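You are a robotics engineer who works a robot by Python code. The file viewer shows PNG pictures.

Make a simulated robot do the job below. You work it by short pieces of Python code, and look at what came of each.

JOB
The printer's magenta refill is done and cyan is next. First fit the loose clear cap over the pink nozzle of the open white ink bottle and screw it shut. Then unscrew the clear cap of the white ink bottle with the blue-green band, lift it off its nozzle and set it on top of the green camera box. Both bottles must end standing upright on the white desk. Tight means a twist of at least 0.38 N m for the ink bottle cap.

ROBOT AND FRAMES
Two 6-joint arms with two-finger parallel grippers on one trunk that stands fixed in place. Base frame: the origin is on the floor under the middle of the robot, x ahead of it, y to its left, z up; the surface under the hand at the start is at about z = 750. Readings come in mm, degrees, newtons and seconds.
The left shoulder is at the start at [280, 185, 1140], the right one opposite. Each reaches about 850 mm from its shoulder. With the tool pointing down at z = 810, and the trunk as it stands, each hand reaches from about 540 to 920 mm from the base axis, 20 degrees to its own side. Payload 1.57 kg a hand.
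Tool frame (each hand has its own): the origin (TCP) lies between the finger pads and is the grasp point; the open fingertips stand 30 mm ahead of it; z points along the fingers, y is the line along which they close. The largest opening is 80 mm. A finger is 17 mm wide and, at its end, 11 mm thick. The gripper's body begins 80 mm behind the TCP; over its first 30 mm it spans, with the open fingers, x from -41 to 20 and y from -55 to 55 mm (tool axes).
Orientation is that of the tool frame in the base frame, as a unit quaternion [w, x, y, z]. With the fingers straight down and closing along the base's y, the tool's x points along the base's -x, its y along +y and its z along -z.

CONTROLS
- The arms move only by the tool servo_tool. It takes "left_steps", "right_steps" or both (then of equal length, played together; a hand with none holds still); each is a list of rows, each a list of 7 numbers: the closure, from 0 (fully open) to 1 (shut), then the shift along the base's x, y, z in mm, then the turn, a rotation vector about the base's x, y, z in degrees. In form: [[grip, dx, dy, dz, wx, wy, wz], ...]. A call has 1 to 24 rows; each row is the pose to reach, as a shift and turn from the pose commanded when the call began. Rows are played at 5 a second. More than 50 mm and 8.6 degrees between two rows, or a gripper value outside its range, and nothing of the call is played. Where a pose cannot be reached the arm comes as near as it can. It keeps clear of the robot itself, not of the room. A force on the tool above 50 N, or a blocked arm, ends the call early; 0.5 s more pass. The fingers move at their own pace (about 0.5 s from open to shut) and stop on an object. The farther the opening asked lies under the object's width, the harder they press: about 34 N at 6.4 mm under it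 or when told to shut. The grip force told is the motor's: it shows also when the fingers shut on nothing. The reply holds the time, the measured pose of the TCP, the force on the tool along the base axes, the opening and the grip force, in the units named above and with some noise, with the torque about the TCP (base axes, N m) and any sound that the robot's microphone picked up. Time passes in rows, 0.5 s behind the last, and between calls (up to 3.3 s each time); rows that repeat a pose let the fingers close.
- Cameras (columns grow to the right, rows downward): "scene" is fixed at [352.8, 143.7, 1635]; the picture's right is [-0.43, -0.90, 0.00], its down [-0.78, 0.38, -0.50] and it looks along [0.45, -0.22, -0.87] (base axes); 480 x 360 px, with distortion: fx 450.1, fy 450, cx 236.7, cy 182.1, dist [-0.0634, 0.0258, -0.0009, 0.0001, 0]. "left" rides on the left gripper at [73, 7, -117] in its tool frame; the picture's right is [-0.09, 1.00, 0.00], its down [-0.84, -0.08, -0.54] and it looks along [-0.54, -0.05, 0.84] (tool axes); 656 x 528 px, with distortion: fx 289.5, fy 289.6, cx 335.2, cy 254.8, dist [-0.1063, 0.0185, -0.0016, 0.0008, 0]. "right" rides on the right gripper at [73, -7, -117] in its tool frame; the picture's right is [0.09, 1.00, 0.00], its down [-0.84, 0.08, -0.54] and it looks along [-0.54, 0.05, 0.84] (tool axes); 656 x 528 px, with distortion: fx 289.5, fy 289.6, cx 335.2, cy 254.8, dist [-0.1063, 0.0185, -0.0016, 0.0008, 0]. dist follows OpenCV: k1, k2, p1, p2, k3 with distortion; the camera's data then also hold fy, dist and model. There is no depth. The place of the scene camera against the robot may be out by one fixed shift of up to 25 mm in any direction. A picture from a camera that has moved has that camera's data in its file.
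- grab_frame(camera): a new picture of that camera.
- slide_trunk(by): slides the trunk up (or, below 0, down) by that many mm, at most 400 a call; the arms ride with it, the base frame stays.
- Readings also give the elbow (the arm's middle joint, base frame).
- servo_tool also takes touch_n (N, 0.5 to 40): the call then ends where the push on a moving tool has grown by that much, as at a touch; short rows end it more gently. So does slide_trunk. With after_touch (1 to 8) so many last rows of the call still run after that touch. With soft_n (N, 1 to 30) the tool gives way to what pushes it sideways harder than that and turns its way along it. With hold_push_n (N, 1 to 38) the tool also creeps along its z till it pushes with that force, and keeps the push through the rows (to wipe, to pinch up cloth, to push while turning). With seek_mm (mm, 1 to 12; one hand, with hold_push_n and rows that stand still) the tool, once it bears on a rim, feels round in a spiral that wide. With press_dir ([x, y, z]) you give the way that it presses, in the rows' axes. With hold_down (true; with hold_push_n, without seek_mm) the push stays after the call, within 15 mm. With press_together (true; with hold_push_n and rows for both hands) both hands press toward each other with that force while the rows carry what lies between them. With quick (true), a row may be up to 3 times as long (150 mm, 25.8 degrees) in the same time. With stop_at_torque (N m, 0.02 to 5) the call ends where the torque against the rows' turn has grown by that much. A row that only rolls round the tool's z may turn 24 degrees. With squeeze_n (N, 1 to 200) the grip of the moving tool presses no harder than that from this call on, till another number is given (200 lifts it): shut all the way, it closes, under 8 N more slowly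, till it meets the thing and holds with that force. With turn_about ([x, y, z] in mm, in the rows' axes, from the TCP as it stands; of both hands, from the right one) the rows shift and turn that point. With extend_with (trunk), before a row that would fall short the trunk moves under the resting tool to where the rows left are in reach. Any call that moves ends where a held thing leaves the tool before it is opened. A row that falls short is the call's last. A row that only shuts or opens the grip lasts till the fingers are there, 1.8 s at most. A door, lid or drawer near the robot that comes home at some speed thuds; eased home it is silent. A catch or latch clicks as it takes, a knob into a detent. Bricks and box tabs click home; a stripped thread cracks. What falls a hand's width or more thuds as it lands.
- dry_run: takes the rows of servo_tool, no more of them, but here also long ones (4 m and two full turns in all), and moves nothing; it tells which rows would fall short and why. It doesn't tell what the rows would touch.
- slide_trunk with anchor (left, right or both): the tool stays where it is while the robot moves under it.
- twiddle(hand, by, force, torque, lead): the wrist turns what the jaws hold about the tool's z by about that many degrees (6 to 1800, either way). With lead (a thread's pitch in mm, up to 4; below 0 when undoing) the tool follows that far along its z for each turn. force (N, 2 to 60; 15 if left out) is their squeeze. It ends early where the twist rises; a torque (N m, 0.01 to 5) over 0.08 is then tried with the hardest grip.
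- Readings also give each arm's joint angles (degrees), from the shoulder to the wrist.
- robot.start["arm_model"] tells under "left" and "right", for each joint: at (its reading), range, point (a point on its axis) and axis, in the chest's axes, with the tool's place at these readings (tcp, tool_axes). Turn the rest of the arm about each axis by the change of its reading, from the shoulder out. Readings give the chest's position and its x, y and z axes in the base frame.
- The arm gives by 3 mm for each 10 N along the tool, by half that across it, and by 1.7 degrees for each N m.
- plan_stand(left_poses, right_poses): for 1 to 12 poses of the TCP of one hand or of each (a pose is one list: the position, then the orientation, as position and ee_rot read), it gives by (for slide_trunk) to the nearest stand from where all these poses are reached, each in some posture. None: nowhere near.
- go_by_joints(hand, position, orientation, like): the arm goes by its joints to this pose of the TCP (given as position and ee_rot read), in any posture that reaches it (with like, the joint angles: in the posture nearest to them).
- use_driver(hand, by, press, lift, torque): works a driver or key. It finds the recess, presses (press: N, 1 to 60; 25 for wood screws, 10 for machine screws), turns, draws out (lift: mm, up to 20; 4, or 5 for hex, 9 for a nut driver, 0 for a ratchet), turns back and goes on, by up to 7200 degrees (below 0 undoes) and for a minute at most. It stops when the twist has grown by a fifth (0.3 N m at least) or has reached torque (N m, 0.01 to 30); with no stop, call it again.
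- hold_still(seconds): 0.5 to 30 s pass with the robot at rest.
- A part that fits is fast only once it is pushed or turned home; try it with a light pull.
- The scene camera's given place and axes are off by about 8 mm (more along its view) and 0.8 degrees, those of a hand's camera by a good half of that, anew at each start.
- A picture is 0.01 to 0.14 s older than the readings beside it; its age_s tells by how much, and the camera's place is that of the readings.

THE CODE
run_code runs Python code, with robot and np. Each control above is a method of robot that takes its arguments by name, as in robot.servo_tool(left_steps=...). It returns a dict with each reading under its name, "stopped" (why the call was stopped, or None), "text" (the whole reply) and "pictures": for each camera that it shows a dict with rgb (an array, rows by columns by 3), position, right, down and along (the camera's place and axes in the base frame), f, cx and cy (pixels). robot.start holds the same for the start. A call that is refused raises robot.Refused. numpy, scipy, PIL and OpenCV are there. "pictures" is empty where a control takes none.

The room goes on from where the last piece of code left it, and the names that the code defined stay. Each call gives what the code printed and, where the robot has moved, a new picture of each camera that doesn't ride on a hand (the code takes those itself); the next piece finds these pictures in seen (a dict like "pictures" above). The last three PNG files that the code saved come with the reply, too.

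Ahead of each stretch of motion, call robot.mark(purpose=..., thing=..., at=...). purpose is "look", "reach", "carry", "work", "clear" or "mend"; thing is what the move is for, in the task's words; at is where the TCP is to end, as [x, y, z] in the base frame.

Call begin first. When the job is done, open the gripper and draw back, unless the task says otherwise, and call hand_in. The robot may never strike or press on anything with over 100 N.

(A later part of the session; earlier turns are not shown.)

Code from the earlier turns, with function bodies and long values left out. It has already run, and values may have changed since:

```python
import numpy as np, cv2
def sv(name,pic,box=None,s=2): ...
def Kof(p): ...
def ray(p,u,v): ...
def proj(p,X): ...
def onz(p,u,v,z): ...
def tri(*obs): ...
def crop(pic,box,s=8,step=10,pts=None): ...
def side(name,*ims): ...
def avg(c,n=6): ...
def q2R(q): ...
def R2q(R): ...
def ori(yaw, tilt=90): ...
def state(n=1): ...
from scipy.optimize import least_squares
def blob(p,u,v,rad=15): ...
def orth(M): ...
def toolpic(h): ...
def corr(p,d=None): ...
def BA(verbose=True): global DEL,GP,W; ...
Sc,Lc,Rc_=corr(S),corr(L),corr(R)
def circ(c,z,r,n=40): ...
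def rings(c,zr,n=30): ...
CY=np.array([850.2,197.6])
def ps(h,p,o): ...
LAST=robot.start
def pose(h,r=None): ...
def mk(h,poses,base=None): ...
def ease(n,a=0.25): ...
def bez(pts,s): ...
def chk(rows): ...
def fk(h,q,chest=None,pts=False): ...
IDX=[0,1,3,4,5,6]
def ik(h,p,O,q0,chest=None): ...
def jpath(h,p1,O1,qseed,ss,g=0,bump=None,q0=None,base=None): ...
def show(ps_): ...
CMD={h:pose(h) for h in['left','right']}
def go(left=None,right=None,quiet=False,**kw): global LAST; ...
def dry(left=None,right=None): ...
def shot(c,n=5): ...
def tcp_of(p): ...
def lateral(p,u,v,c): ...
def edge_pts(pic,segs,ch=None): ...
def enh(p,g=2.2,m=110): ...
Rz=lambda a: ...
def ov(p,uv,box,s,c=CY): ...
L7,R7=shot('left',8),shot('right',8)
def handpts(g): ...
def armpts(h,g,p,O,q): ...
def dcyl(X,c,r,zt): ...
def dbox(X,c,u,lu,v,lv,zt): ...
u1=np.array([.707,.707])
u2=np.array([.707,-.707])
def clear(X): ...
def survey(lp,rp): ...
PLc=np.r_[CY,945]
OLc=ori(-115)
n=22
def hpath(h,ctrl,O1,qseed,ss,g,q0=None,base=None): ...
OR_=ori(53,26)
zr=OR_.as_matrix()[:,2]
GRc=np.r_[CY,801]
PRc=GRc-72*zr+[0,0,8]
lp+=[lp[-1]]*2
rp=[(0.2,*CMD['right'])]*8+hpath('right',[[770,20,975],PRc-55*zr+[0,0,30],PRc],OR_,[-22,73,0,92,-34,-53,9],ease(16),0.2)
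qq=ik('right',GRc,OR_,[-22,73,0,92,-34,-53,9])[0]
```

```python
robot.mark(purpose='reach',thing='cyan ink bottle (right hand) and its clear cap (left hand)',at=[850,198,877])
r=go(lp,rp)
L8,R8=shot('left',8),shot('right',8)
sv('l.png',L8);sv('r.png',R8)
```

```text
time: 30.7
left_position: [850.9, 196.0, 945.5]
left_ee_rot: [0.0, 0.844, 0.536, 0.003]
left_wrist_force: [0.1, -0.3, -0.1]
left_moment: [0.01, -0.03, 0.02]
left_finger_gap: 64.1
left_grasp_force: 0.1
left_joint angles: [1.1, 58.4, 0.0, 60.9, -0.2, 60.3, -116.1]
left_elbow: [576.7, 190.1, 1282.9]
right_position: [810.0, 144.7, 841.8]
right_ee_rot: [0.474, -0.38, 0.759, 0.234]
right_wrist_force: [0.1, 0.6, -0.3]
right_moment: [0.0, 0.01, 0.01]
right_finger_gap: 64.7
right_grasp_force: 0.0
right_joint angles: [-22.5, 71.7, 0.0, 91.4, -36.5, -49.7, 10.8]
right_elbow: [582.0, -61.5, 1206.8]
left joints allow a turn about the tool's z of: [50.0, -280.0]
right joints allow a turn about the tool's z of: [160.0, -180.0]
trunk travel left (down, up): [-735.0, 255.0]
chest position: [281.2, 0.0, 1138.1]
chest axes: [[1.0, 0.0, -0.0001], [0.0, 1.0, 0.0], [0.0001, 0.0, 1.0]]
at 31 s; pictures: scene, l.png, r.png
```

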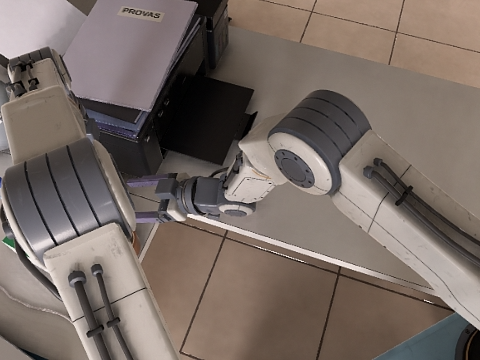

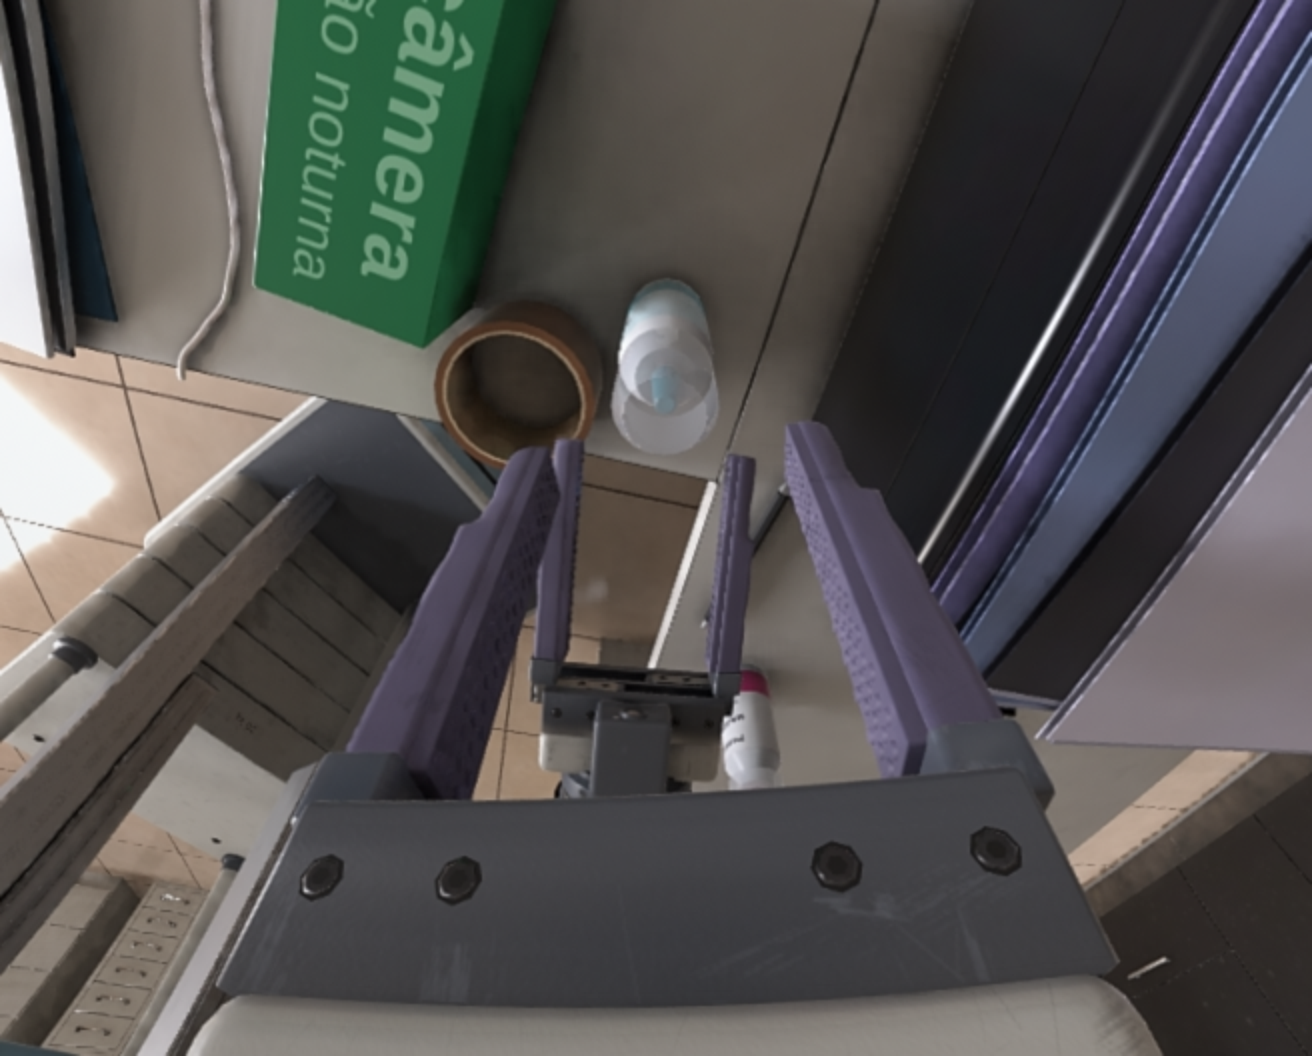

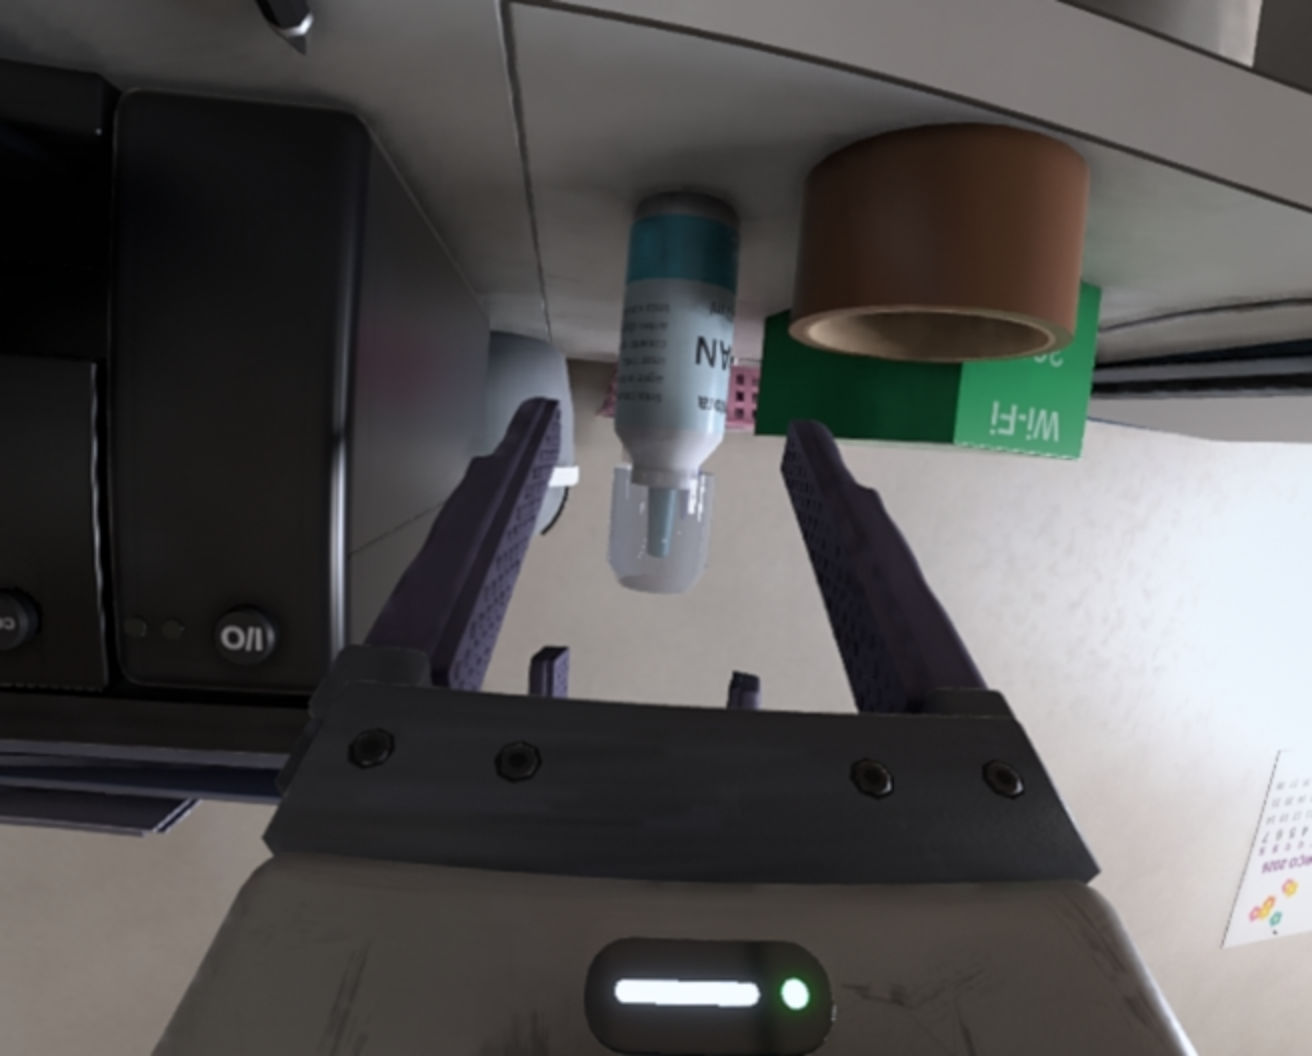

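```python
L8,R8=shot('left',8),shot('right',8)
print(tcp_of(L8)[0],tcp_of(R8)[0],CMD['left'][0],CMD['right'][0])
FULL=[(750,19.5),(825,19.5),(846,11.5),(870,3.7),(840,17.8),(875,17.8),(881,14)]
print('tip R',lateral(R8,328.5,276.5,CY),'tip L',onz(corr(L8),331.5,200,870))
print('tape top near rim', onz(corr(R8),470,61,750), lateral(R8,465,166,[769.5,210]))
print('top folder corner',tri((corr(L8),517.5,369),(Sc,151,111)))
print('box',onz(corr(L8),210.5,173,821.5),onz(corr(L8),126,143,821.5))
def ov(p,uv,box,s,c):
    X=rings(c,FULL,30);t=lateral(p,*uv,c);X=X+(t-np.r_[c,870]);print(t)
    return crop(p,box,s,pts=proj(corr(p),X))
side('a.png',ov(R8,(328.5,276.8),(290,205,375,305),9,CY),ov(L7,(345,293.2),(300,222,385,322),9,np.array([757,-77])))
side('b.png',crop(L8,(295,130,370,235),8),crop(L8,(295,130,370,235),8,pts=proj(corr(L8),rings(tcp_of(L8)[0][:2],FULL,30))))
```

```text
[851.81669829 198.90093388 945.60971729] [809.34840799 143.83515115 841.45931714] [850.2 197.6 945. ] [811.2546413  145.91776341 840.56272257]
tip R [850.14129907 197.64091975 871.00025896] tip L [850.0748491  199.24360949 870.        ]
tape top near rim [763.10666956 172.31041323 750.        ] [768.3813754  210.22324986 791.31743633]
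top folder corner (array([912.4,  56.2, 943.4]), [0.2, 0.2])
box [765.526911  256.3959977 821.5      ] [721.85163192 314.63543058 821.5       ]
[850.12575873 197.65174263 871.22103623]
[757.7132922  -76.34428911 872.58721055]
at 31 s; pictures: a.png, b.png
```

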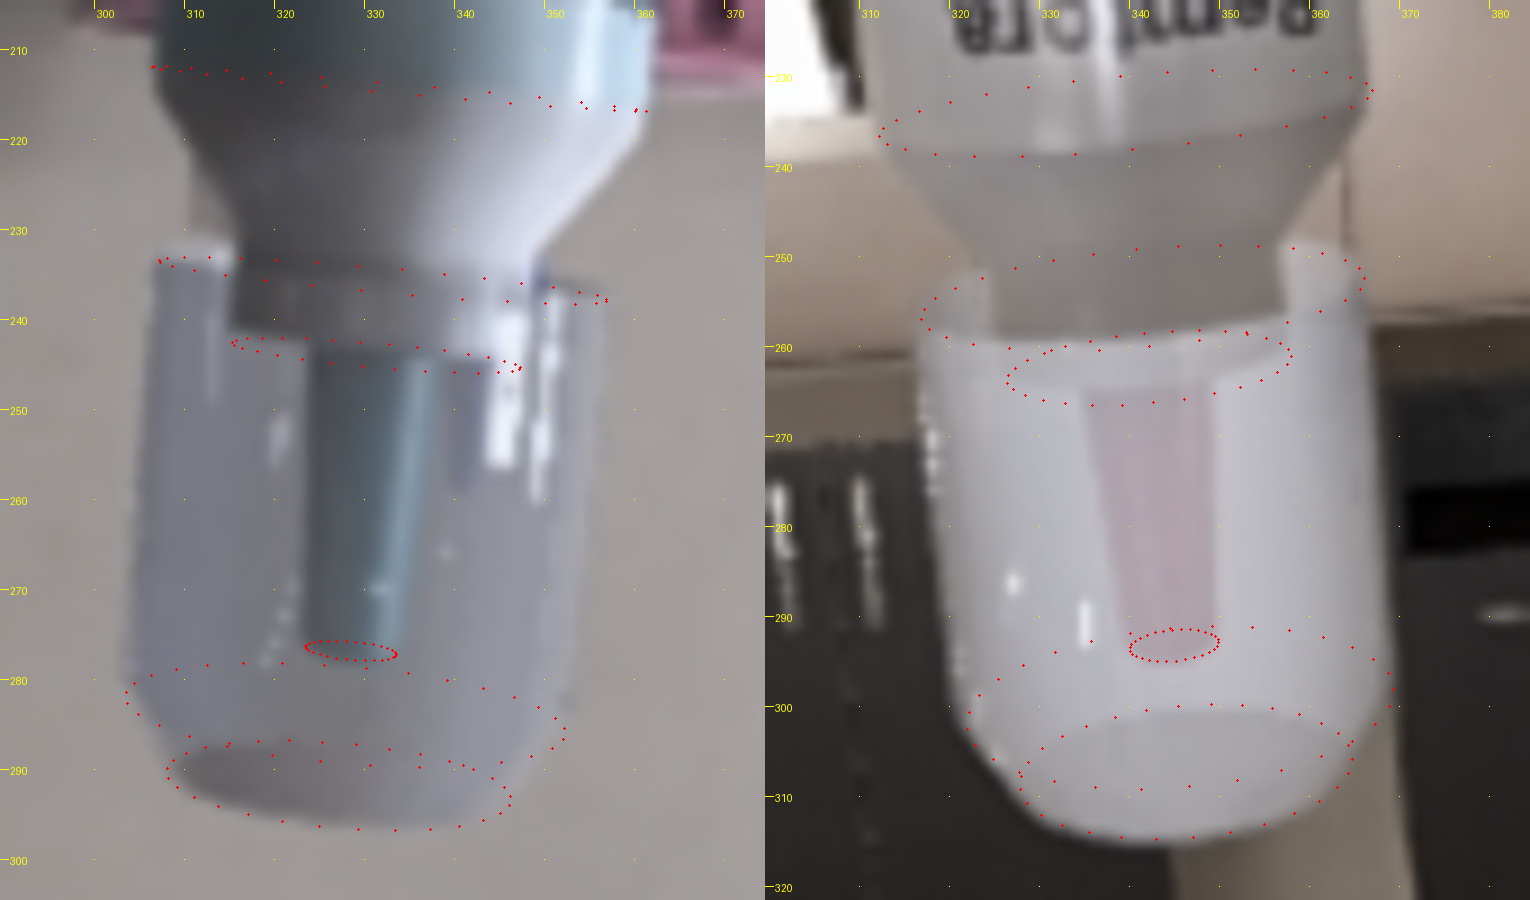

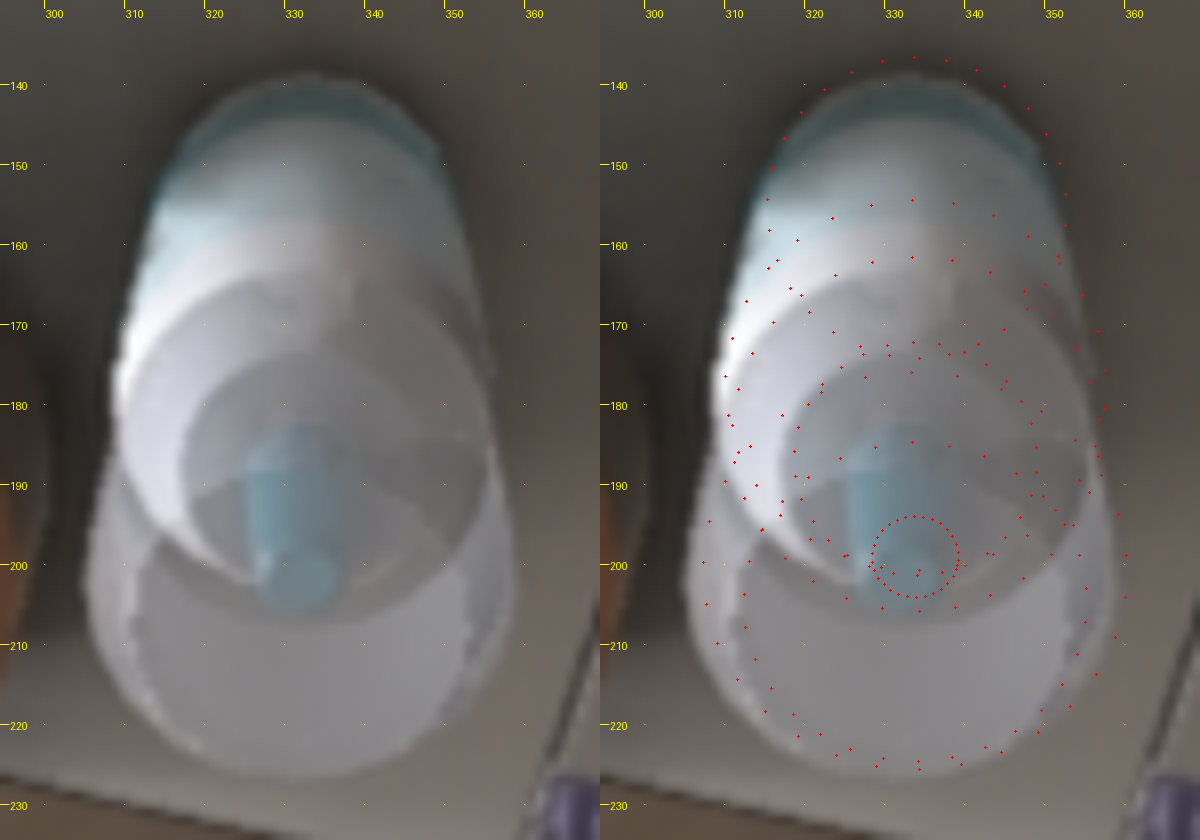

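```python
GRc=np.array([850.8,198.5,801]);GLc=CMD['left'][0]+[-1.3,-0.3,-68]
pr=CMD['right'][0];pl=CMD['left'][0]
rp=[(0.2+0.08*s,bez([pr,GRc-35*zr,GRc],s),OR_) for s in ease(7,0.35)]+[(1,GRc,OR_)]*2
lp=[(0.2+0.15*s,bez([pl,GLc+[0,0,34],GLc],s),OLc) for s in ease(7,0.35)];lp+=[lp[-1]]*2
dry(lp,rp)
r=go(lp,rp,squeeze_n=30)
L9,R9=shot('left',8),shot('right',8)
p9=tcp_of(L9)[0];print(p9)
sv('r.png',R9,s=1.5)
side('b.png',crop(L9,(285,140,385,300),6),crop(L9,(285,140,385,300),6,pts=proj(corr(L9),rings(p9[:2],FULL,30))))
```

```text
left (np.float64(13.0), np.float64(0.0))
right (np.float64(15.2), np.float64(0.0))
every row is in reach
time: 33.6
left_position: [851.2, 197.5, 877.2]
left_ee_rot: [0.0, 0.844, 0.537, 0.002]
left_wrist_force: [0.1, 0.7, -0.5]
left_mean force: [0.17, 0.13, -0.12]
left_moment: [-0.02, -0.04, 0.0]
left_finger_gap: 52.9
left_grasp_force: 0.1
left_joint angles: [1.2, 65.2, 0.0, 61.0, -0.2, 53.5, -116.2]
left_elbow: [591.8, 192.5, 1246.2]
right_position: [851.5, 197.4, 801.1]
right_ee_rot: [0.474, -0.38, 0.759, 0.235]
right_wrist_force: [-0.5, 0.4, 1.1]
right_mean force: [0.04, 0.31, 0.46]
right_moment: [0.0, 0.04, 0.03]
right_finger_gap: 38.4
right_grasp_force: 30.3
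right_joint angles: [-26.3, 83.9, 0.0, 67.4, -39.2, -39.5, 19.5]
right_elbow: [577.4, -42.4, 1139.9]
left joints allow a turn about the tool's z of: [50.0, -280.0]
right joints allow a turn about the tool's z of: [150.0, -190.0]
trunk travel left (down, up): [-735.0, 255.0]
chest position: [281.2, 0.0, 1138.2]
chest axes: [[1.0, 0.0, -0.0001], [0.0, 1.0, 0.0], [0.0001, 0.0, 1.0]]
[851.02276596 198.63940161 878.82503431]
at 34 s; pictures: scene, r.png, b.png
```

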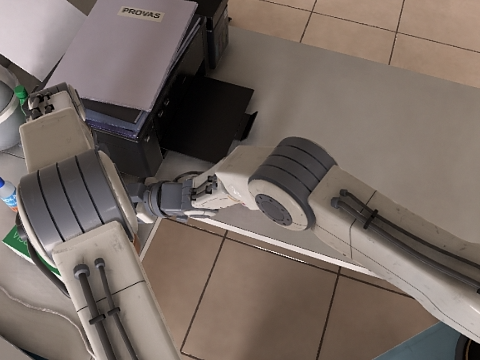

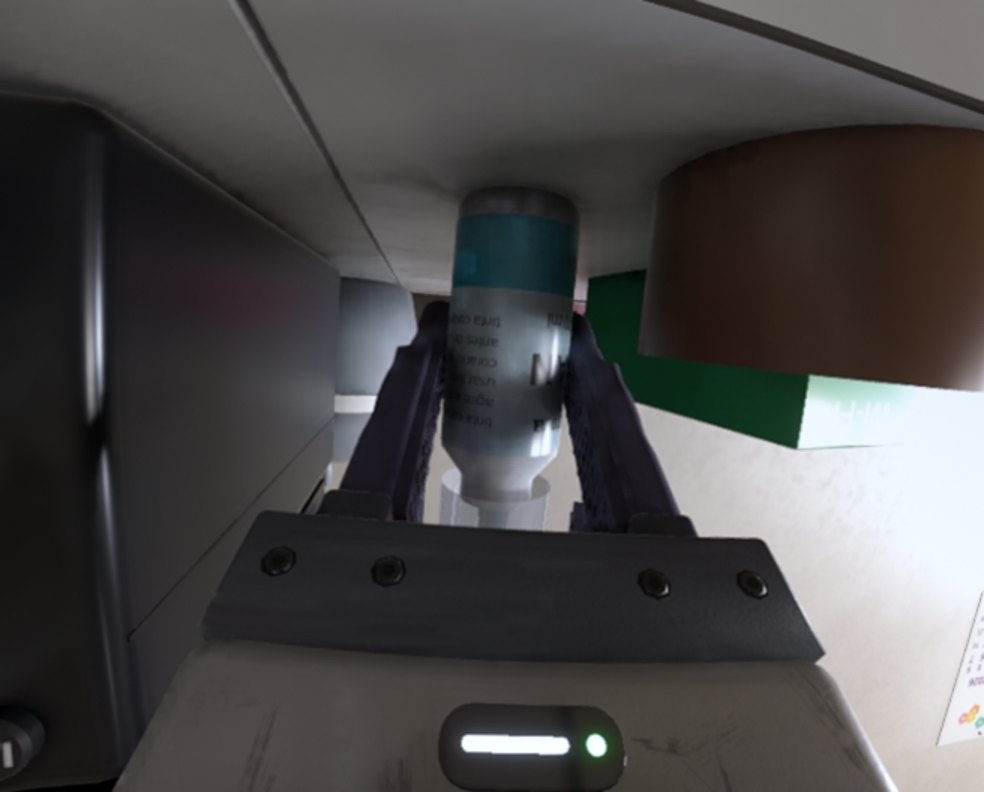

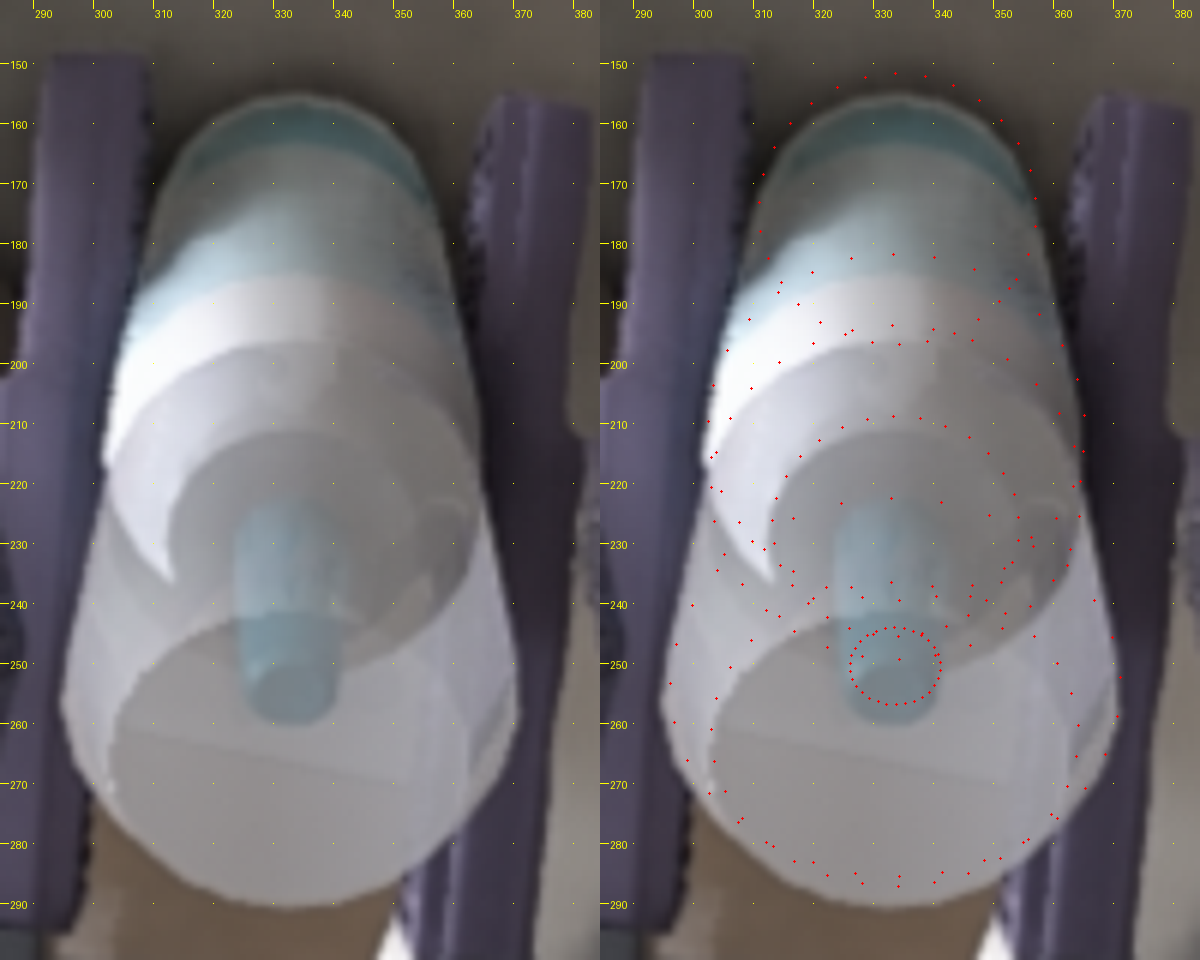

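```python
def mk(h,poses,base=None):
    p0,R0=base or pose(h);rows=[];prev=np.zeros(3)
    for g,p,R_ in poses:
        w=(R_*R0.inv()).as_rotvec(degrees=True);a=np.linalg.norm(w)
        if a>1e-6:
            w2=w*(a-360)/a
            if np.linalg.norm(w2-prev)<np.linalg.norm(w-prev):w=w2
        prev=w;rows.append([float(g)]+[float(x) for x in np.array(p)-p0]+[float(x) for x in w])
    return rows
p0=CMD['left'][0]+[-0.7,-0.7,0]
ang=np.cumsum([3,5,8,12]+[18]*12+[12,6]);print(ang[-1])
un=[(1,p0+[0,0,3.2*a/360],Rz(a)*OLc) for a in ang]
XR=armpts('right',.5,*CMD['right'],LAST['right_joint angles']);m=[]
for g,p,O in un:
    XL=armpts('left',.55,p,O,LAST['left_joint angles'])[16:]
    m.append((round((np.linalg.norm(XL[:,None,:3]-XR[None,:,:3],axis=2)-XL[:,None,3]-XR[None,:,3]).min()),round(clear(XL)['prn'])))
print(m)
t=robot.dry_run(left_steps=mk('left',un,CMD['left']))['text'];print(t)
assert 'every row' in t and min(min(a) for a in m)>10
r=go(left=[(0.42,p0,OLc),(1,p0,OLc)],squeeze_n=30,quiet=True)
print({k:r[k] for k in r if 'force' in k or 'gap' in k or 'moment' in k})
assert r['left_grasp_force']>20
robot.mark(purpose='work',thing='unscrew the clear cap of the cyan ink bottle',at=[850,198,880])
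r=go(left=un,stop_at_torque=1.3)
L10,R10=shot('left'),shot('right')
sv('l.png',L10,s=1.5)
side('a.png',crop(R9,(275,115,405,360),4),crop(R10,(275,115,405,360),4))
```

```text
262
[(75, 30), (74, 30), (71, 30), (67, 32), (65, 38), (67, 48), (69, 44), (70, 36), (75, 31), (79, 30), (73, 34), (71, 36), (76, 39), (79, 36), (73, 30), (70, 29), (70, 29), (71, 29)]
every row is in reach
{'left_wrist_force': [-1.8, 0.2, 1.0], 'left_moment': [0.03, 0.12, -0.04], 'left_finger_gap': 35.3, 'left_grasp_force': 30.6, 'right_wrist_force': [2.1, -1.6, 0.8], 'right_moment': [0.03, 0.13, 0.0], 'right_finger_gap': 38.2, 'right_grasp_force': 30.0}
time: 39.2
left_position: [849.9, 195.3, 879.7]
left_ee_rot: [-0.001, 0.959, -0.283, -0.001]
left_wrist_force: [-2.2, 3.3, 2.8]
left_moment: [0.1, 0.05, 0.01]
left_finger_gap: 35.3
left_grasp_force: 29.5
left_joint angles: [1.1, 65.1, 0.0, 60.6, 0.0, 54.3, 146.1]
left_elbow: [591.9, 194.0, 1243.7]
right_position: [851.8, 196.9, 801.1]
right_ee_rot: [0.473, -0.379, 0.759, 0.236]
right_wrist_force: [2.1, -2.3, 0.1]
right_moment: [0.13, 0.07, 0.03]
right_finger_gap: 38.2
right_grasp_force: 30.4
right_joint angles: [-26.2, 84.0, 0.0, 67.3, -39.5, -39.5, 19.9]
right_elbow: [577.6, -40.3, 1135.1]
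left joints allow a turn about the tool's z of: [310.0, -20.0]
trunk travel left (down, up): [-735.0, 255.0]
chest position: [281.1, 0.0, 1138.2]
chest axes: [[1.0, 0.0, 0.0], [0.0, 1.0, 0.0], [0.0, 0.0, 1.0]]
at 39 s; pictures: scene, l.png, a.png
```

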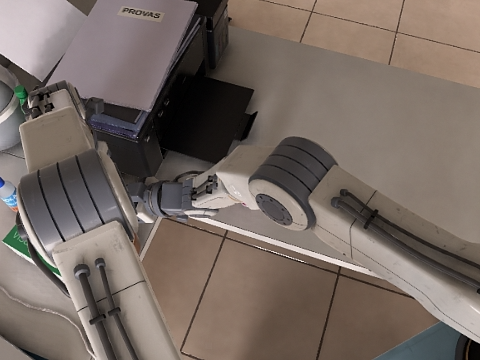

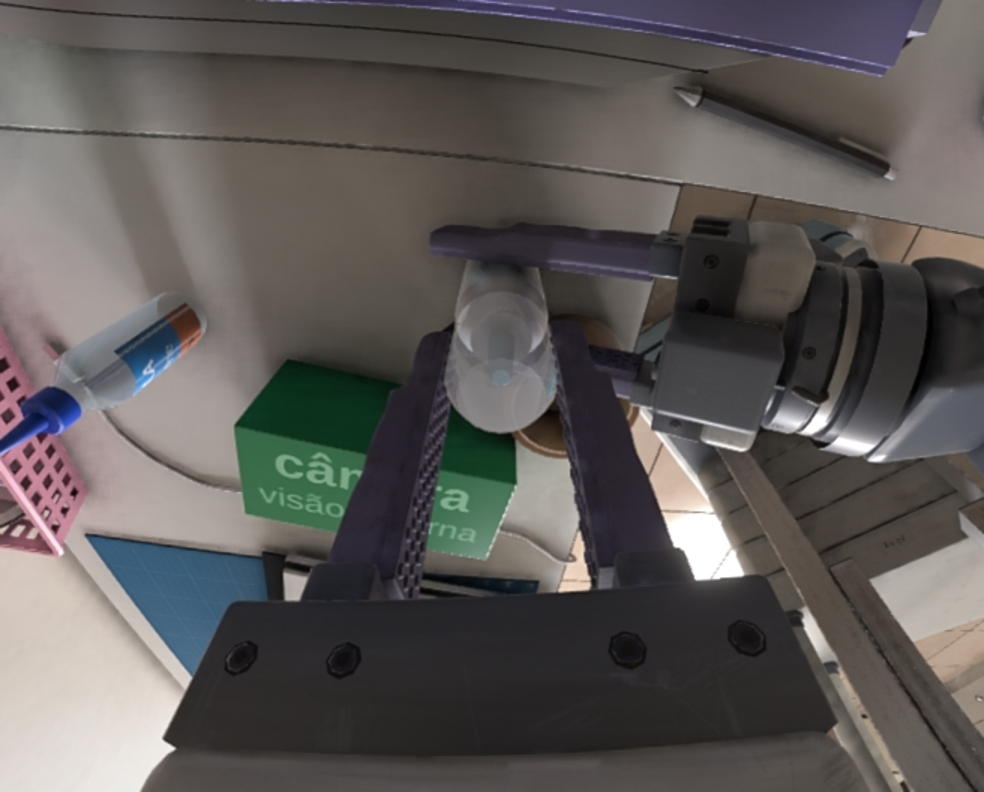

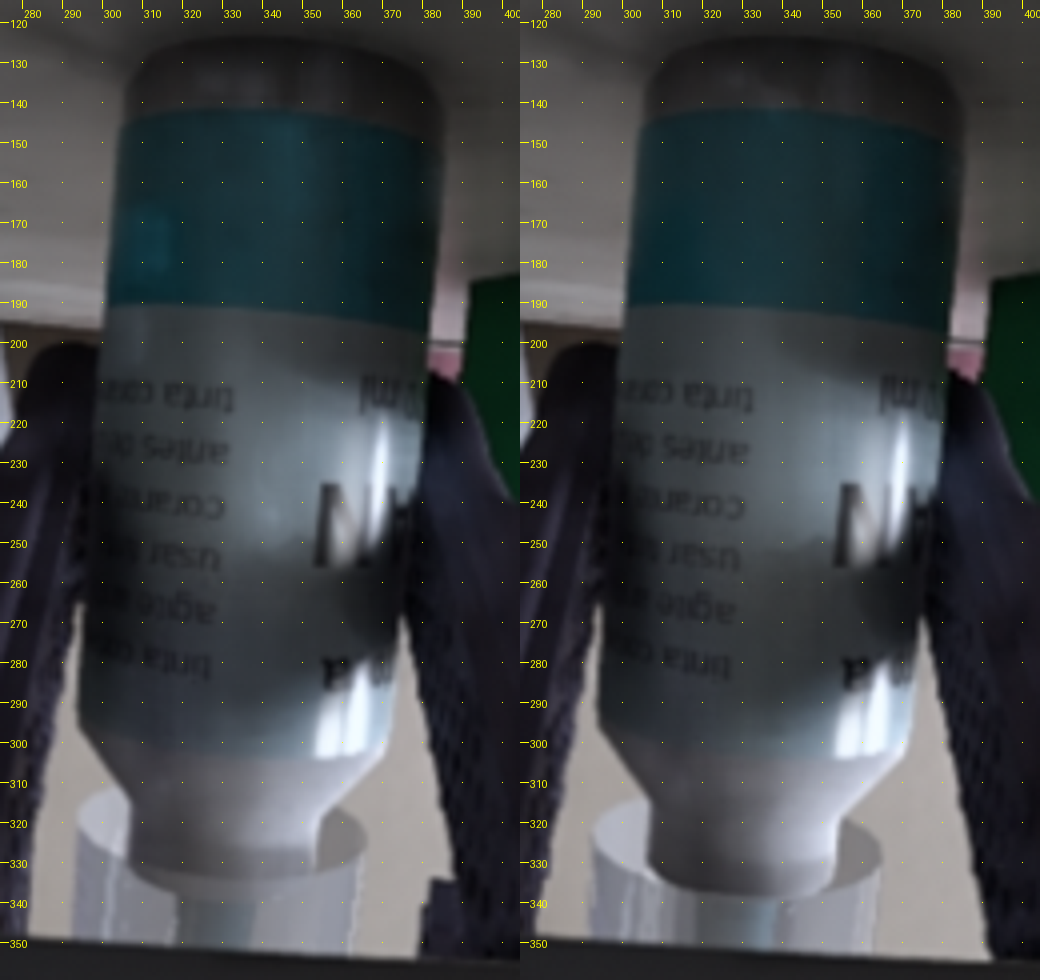

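```python
p0,O=CMD['left']
robot.mark(purpose='carry',thing='clear cap of the cyan bottle, off its nozzle and onto the green camera box',at=[806,332,859])
r=go(left=[(1,p0+[0,0,z],O) for z in(1.5,3,5,7,10,14,19,24,29,34,39)],touch_n=8)
L11,R11=shot('left'),shot('right')
sv('l.png',L11,s=1.5);sv('r.png',R11,s=1.5)
```

```text
time: 41.9
left_position: [851.1, 194.8, 918.0]
left_ee_rot: [0.001, 0.959, -0.284, 0.0]
left_wrist_force: [0.7, 1.0, 0.6]
left_moment: [-0.03, -0.01, 0.02]
left_finger_gap: 35.3
left_grasp_force: 30.3
left_joint angles: [1.1, 61.1, 0.0, 61.0, 0.1, 57.9, 145.7]
left_elbow: [583.1, 191.8, 1266.9]
right_position: [851.5, 197.3, 801.1]
right_ee_rot: [0.473, -0.38, 0.759, 0.235]
right_wrist_force: [-0.7, -0.9, 0.7]
right_moment: [0.03, 0.03, 0.02]
right_finger_gap: 38.2
right_grasp_force: 30.0
right_joint angles: [-26.3, 83.9, 0.0, 67.5, -39.2, -39.5, 19.5]
right_elbow: [577.0, -36.3, 1138.9]
left joints allow a turn about the tool's z of: [310.0, -20.0]
trunk travel left (down, up): [-735.0, 255.0]
chest position: [281.2, 0.0, 1138.2]
chest axes: [[1.0, 0.0, -0.0001], [0.0, 1.0, 0.0], [0.0001, 0.0, 1.0]]
at 42 s; pictures: scene, l.png, r.png
```

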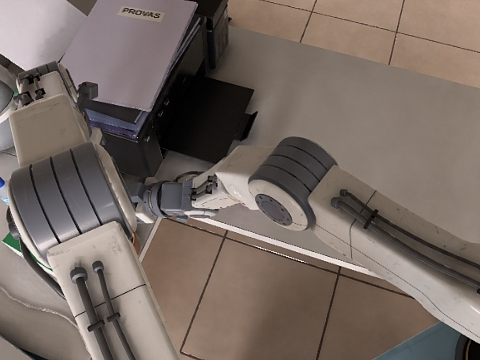

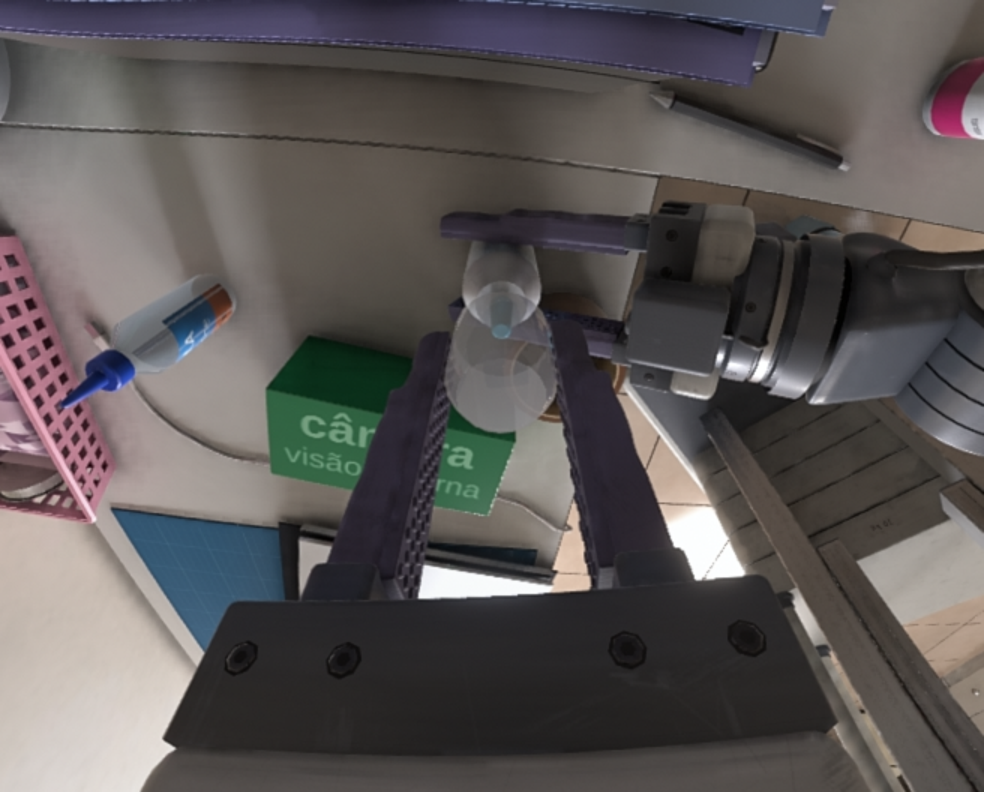

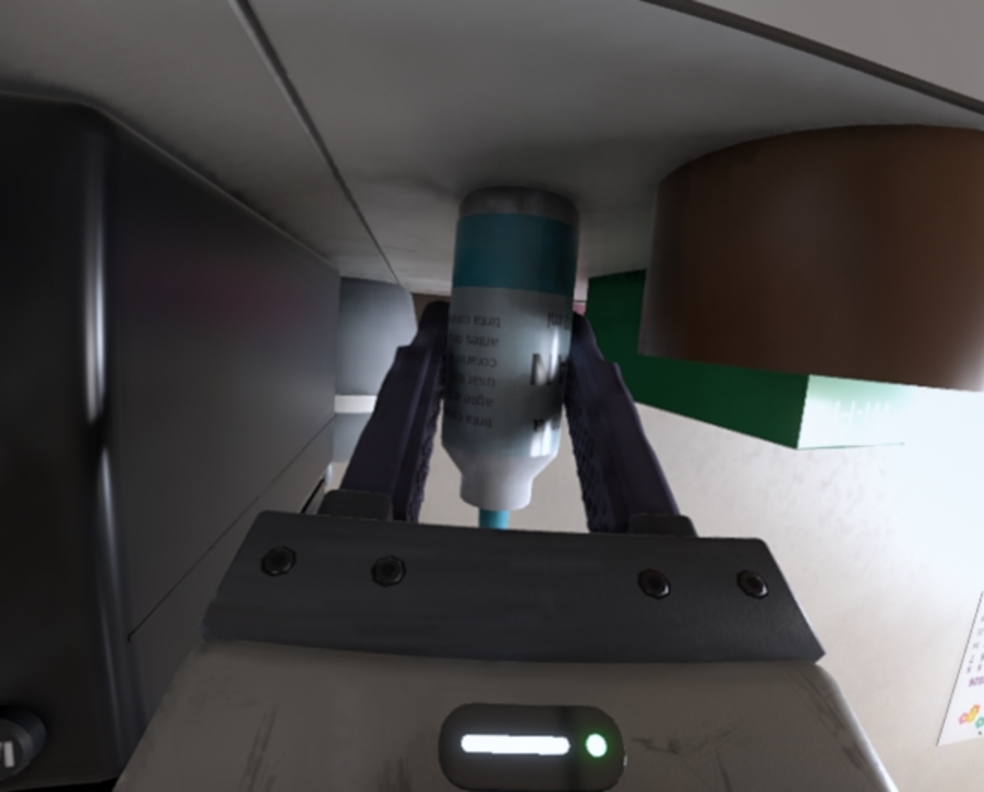

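```python
BC=np.mean([W[k] for k in('b1','b2','b3','b4')],0);print(BC)
p0,O=CMD['left'];T=np.r_[BC[:2],867]
lp=[(1,bez([p0,p0+[-12,40,14],T+[0,0,60],T],s),O) for s in ease(9,0.3)]
t=robot.dry_run(left_steps=mk('left',lp,CMD['left']))['text'];print(t);assert 'every row' in t
r=go(left=lp,quiet=True);print(r['left_position'],r['left_wrist_force'],r['stopped']);assert not r['stopped']
r=go(left=[(1,T-[0,0,z],O) for z in(2.5,4.5,6,7,8,9,10,11,12,13,14)],touch_n=2.5)
L12=shot('left');R12=shot('right')
sv('l.png',L12,s=1.5);sv('r.png',R12,s=1.5)
side('a.png',crop(R12,(385,240,560,365),6))
```

```text
[805.03446092 330.82544002 821.38771383]
every row is in reach
[806.8, 328.2, 864.1] [0.0, 0.0, 0.0] None
time: 46.1
left_position: [807.1, 330.5, 859.9]
left_ee_rot: [0.001, 0.959, -0.284, 0.0]
left_wrist_force: [-0.8, -0.6, 0.2]
left_moment: [-0.02, 0.0, 0.01]
left_finger_gap: 35.3
left_grasp_force: 30.1
left_joint angles: [15.4, 63.1, 0.0, 69.9, 0.2, 47.0, 131.3]
left_elbow: [576.1, 266.8, 1258.3]
right_position: [851.4, 197.2, 801.1]
right_ee_rot: [0.474, -0.379, 0.759, 0.235]
right_wrist_force: [-0.3, -0.7, 0.5]
right_moment: [0.01, -0.01, 0.02]
right_finger_gap: 38.2
right_grasp_force: 30.1
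right_joint angles: [-26.3, 83.9, 0.0, 67.5, -39.2, -39.5, 19.5]
right_elbow: [578.5, -39.4, 1139.9]
left joints allow a turn about the tool's z of: [300.0, -40.0]
trunk travel left (down, up): [-735.0, 255.0]
chest position: [281.2, 0.0, 1138.1]
chest axes: [[1.0, 0.0, 0.0], [0.0, 1.0, 0.0], [0.0, 0.0, 1.0]]
stopped in row 7 (left hand): the force on the tool changed by as much as was asked; the commanded pose now lies on the row's line, as far along as the tool got
at 46 s; pictures: scene, l.png, r.png, a.png
```

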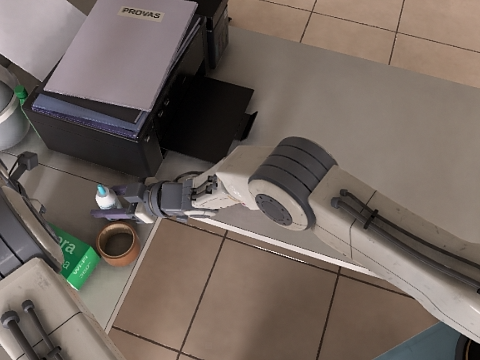

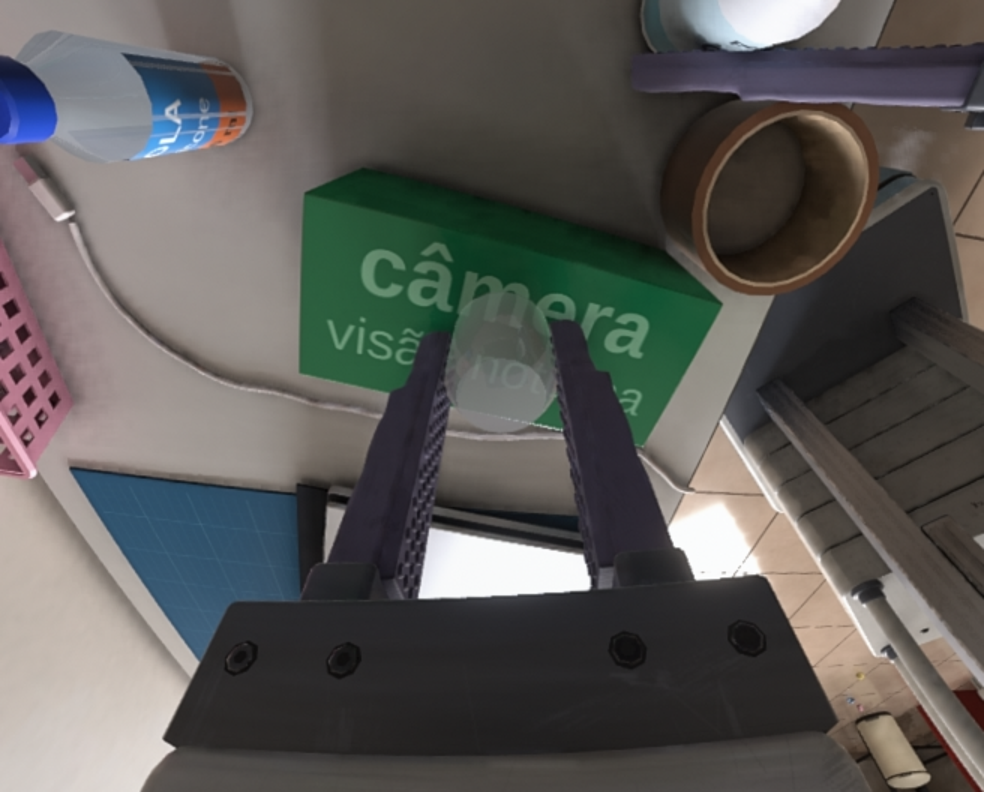

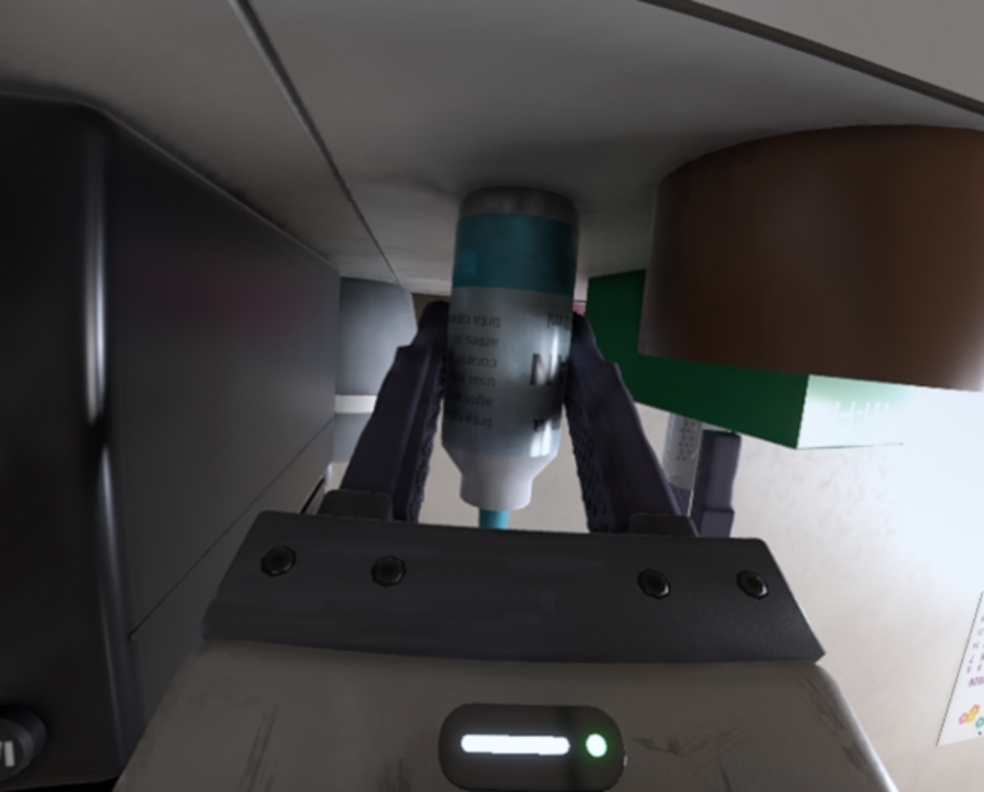

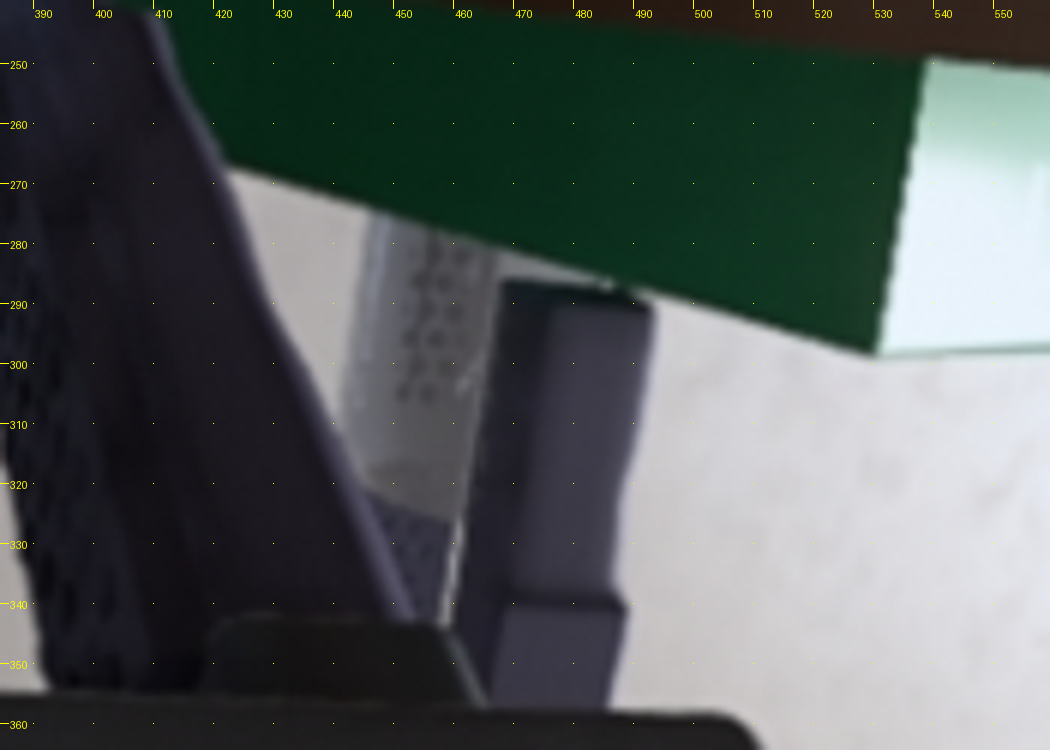

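```python
pl,Ol=CMD['left'];pr,Or=CMD['right'];ss=ease(9,0.3)
EL=pl+[-50,0,125];ER=pr-85*zr+[-10,10,85]
lp=[(0.28,pl,Ol)]+[(0.28*(1-s),bez([pl,pl+[0,0,110],EL],s),Ol) for s in ss]
rp=[(0.28,pr,Or)]+[(0.28*min(1,2-2*s),bez([pr,pr-80*zr+[0,0,8],ER],s),Or) for s in ss]
lp=[(max(g,0),p,O) for g,p,O in lp];rp=[(max(g,0),p,O) for g,p,O in rp]
survey(lp,rp)
t=robot.dry_run(left_steps=mk('left',lp,CMD['left']),right_steps=mk('right',rp,CMD['right']))['text'];print(t);assert 'every row' in t
q=LAST['right_joint angles'];mm=[]
for g,p,O in rp:
    q,_=ik('right',p,O,q);c=clear(armpts('right',g,p,O,q));mm.append([round(c[k]) for k in('mag','prn','cy')])
print(mm);mm=np.array(mm);assert mm[:,:2].min()>15 and mm[:,2].min()>4
robot.mark(purpose='clear',thing='cyan cap on the green box and the open cyan ink bottle',at=[float(a) for a in EL])
r=go(lp,rp)
L13,R13,S13=shot('left'),shot('right'),shot('scene')
sv('l.png',L13);sv('r.png',R13,s=1.5);sv('s.png',S13,s=3)
```

```text
l [807 330 860] q[ 16  63  70   0  47 131] box:6 tape:55 | r [851 198 801] q[-26  84  68 -39 -40  19] tape:0 cy:6 |  arms 72
l [807 331 870] q[ 16  62  71   0  48 131] box:16 tape:61 | r [847 193 805] q[-26  82  71 -38 -41  18] tape:2 cy:6 |  arms 77
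l [806 330 890] q[ 16  59  71   0  50 131] box:36 tape:76 | r [839 183 814] q[-25  79  76 -38 -43  16] tape:4 cy:5 |  arms 87
l [803 330 915] q[ 16  56  73   0  52 131] box:61 cy:92 | r [828 171 829] q[-24  76  83 -37 -46  14] cy:8 tape:13 |  arms 100
l [798 330 937] q[ 16  53  74   0  53 131] box:83 cy:99 | r [819 161 845] q[-24  72  88 -36 -47  13] cy:13 tape:29 |  arms 109
l [791 330 955] q[ 16  50  76   0  54 131] box:100 cy:109 | r [811 154 862] q[-24  68  93 -36 -48  12] cy:21 prn:41 |  arms 113
l [782 330 968] q[ 16  47  79   0  54 131] box:114 cy:120 | r [805 149 881] q[-23  65  97 -36 -49  12] cy:27 prn:40 |  arms 112
l [771 330 978] q[ 17  44  82   0  54 130] box:124 cy:132 | r [799 147 901] q[-23  61 100 -36 -48  12] cy:32 prn:40 |  arms 106
l [762 330 983] q[ 17  43  84   0  53 130] box:129 cy:140 | r [796 147 916] q[-24  59 102 -37 -48  13] cy:39 prn:41 |  arms 100
l [757 330 985] q[ 17  42  86   0  52 130] box:131 cy:144 | r [795 147 923] q[-24  58 103 -37 -48  13] prn:41 cy:43 |  arms 97
every row is in reach
[[51, 24, 6], [48, 27, 6], [44, 33, 5], [44, 39, 8], [50, 41, 13], [59, 41, 21], [69, 40, 27], [69, 40, 32], [72, 41, 39], [74, 41, 43]]
time: 48.9
left_position: [756.8, 329.1, 984.0]
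left_ee_rot: [0.001, 0.959, -0.284, 0.0]
left_wrist_force: [-0.2, 0.3, 0.2]
left_moment: [-0.02, -0.01, -0.02]
left_finger_gap: 79.3
left_grasp_force: 0.0
left_joint angles: [16.8, 42.2, 0.0, 85.4, 0.1, 52.4, 130.0]
left_elbow: [518.2, 255.2, 1360.4]
right_position: [795.0, 145.8, 922.3]
right_ee_rot: [0.473, -0.382, 0.758, 0.235]
right_wrist_force: [-0.8, 1.3, 0.4]
right_moment: [-0.01, -0.01, 0.02]
right_finger_gap: 80.1
right_grasp_force: 0.1
right_joint angles: [-23.4, 58.0, 0.0, 102.5, -37.1, -47.4, 12.7]
right_elbow: [552.6, -67.3, 1282.9]
left joints allow a turn about the tool's z of: [300.0, -40.0]
right joints allow a turn about the tool's z of: [160.0, -180.0]
trunk travel left (down, up): [-735.0, 255.0]
chest position: [281.3, 0.1, 1138.1]
chest axes: [[1.0, 0.0, -0.0002], [0.0, 1.0, -0.0001], [0.0002, 0.0001, 1.0]]
at 49 s; pictures: scene, l.png, r.png, s.png
```

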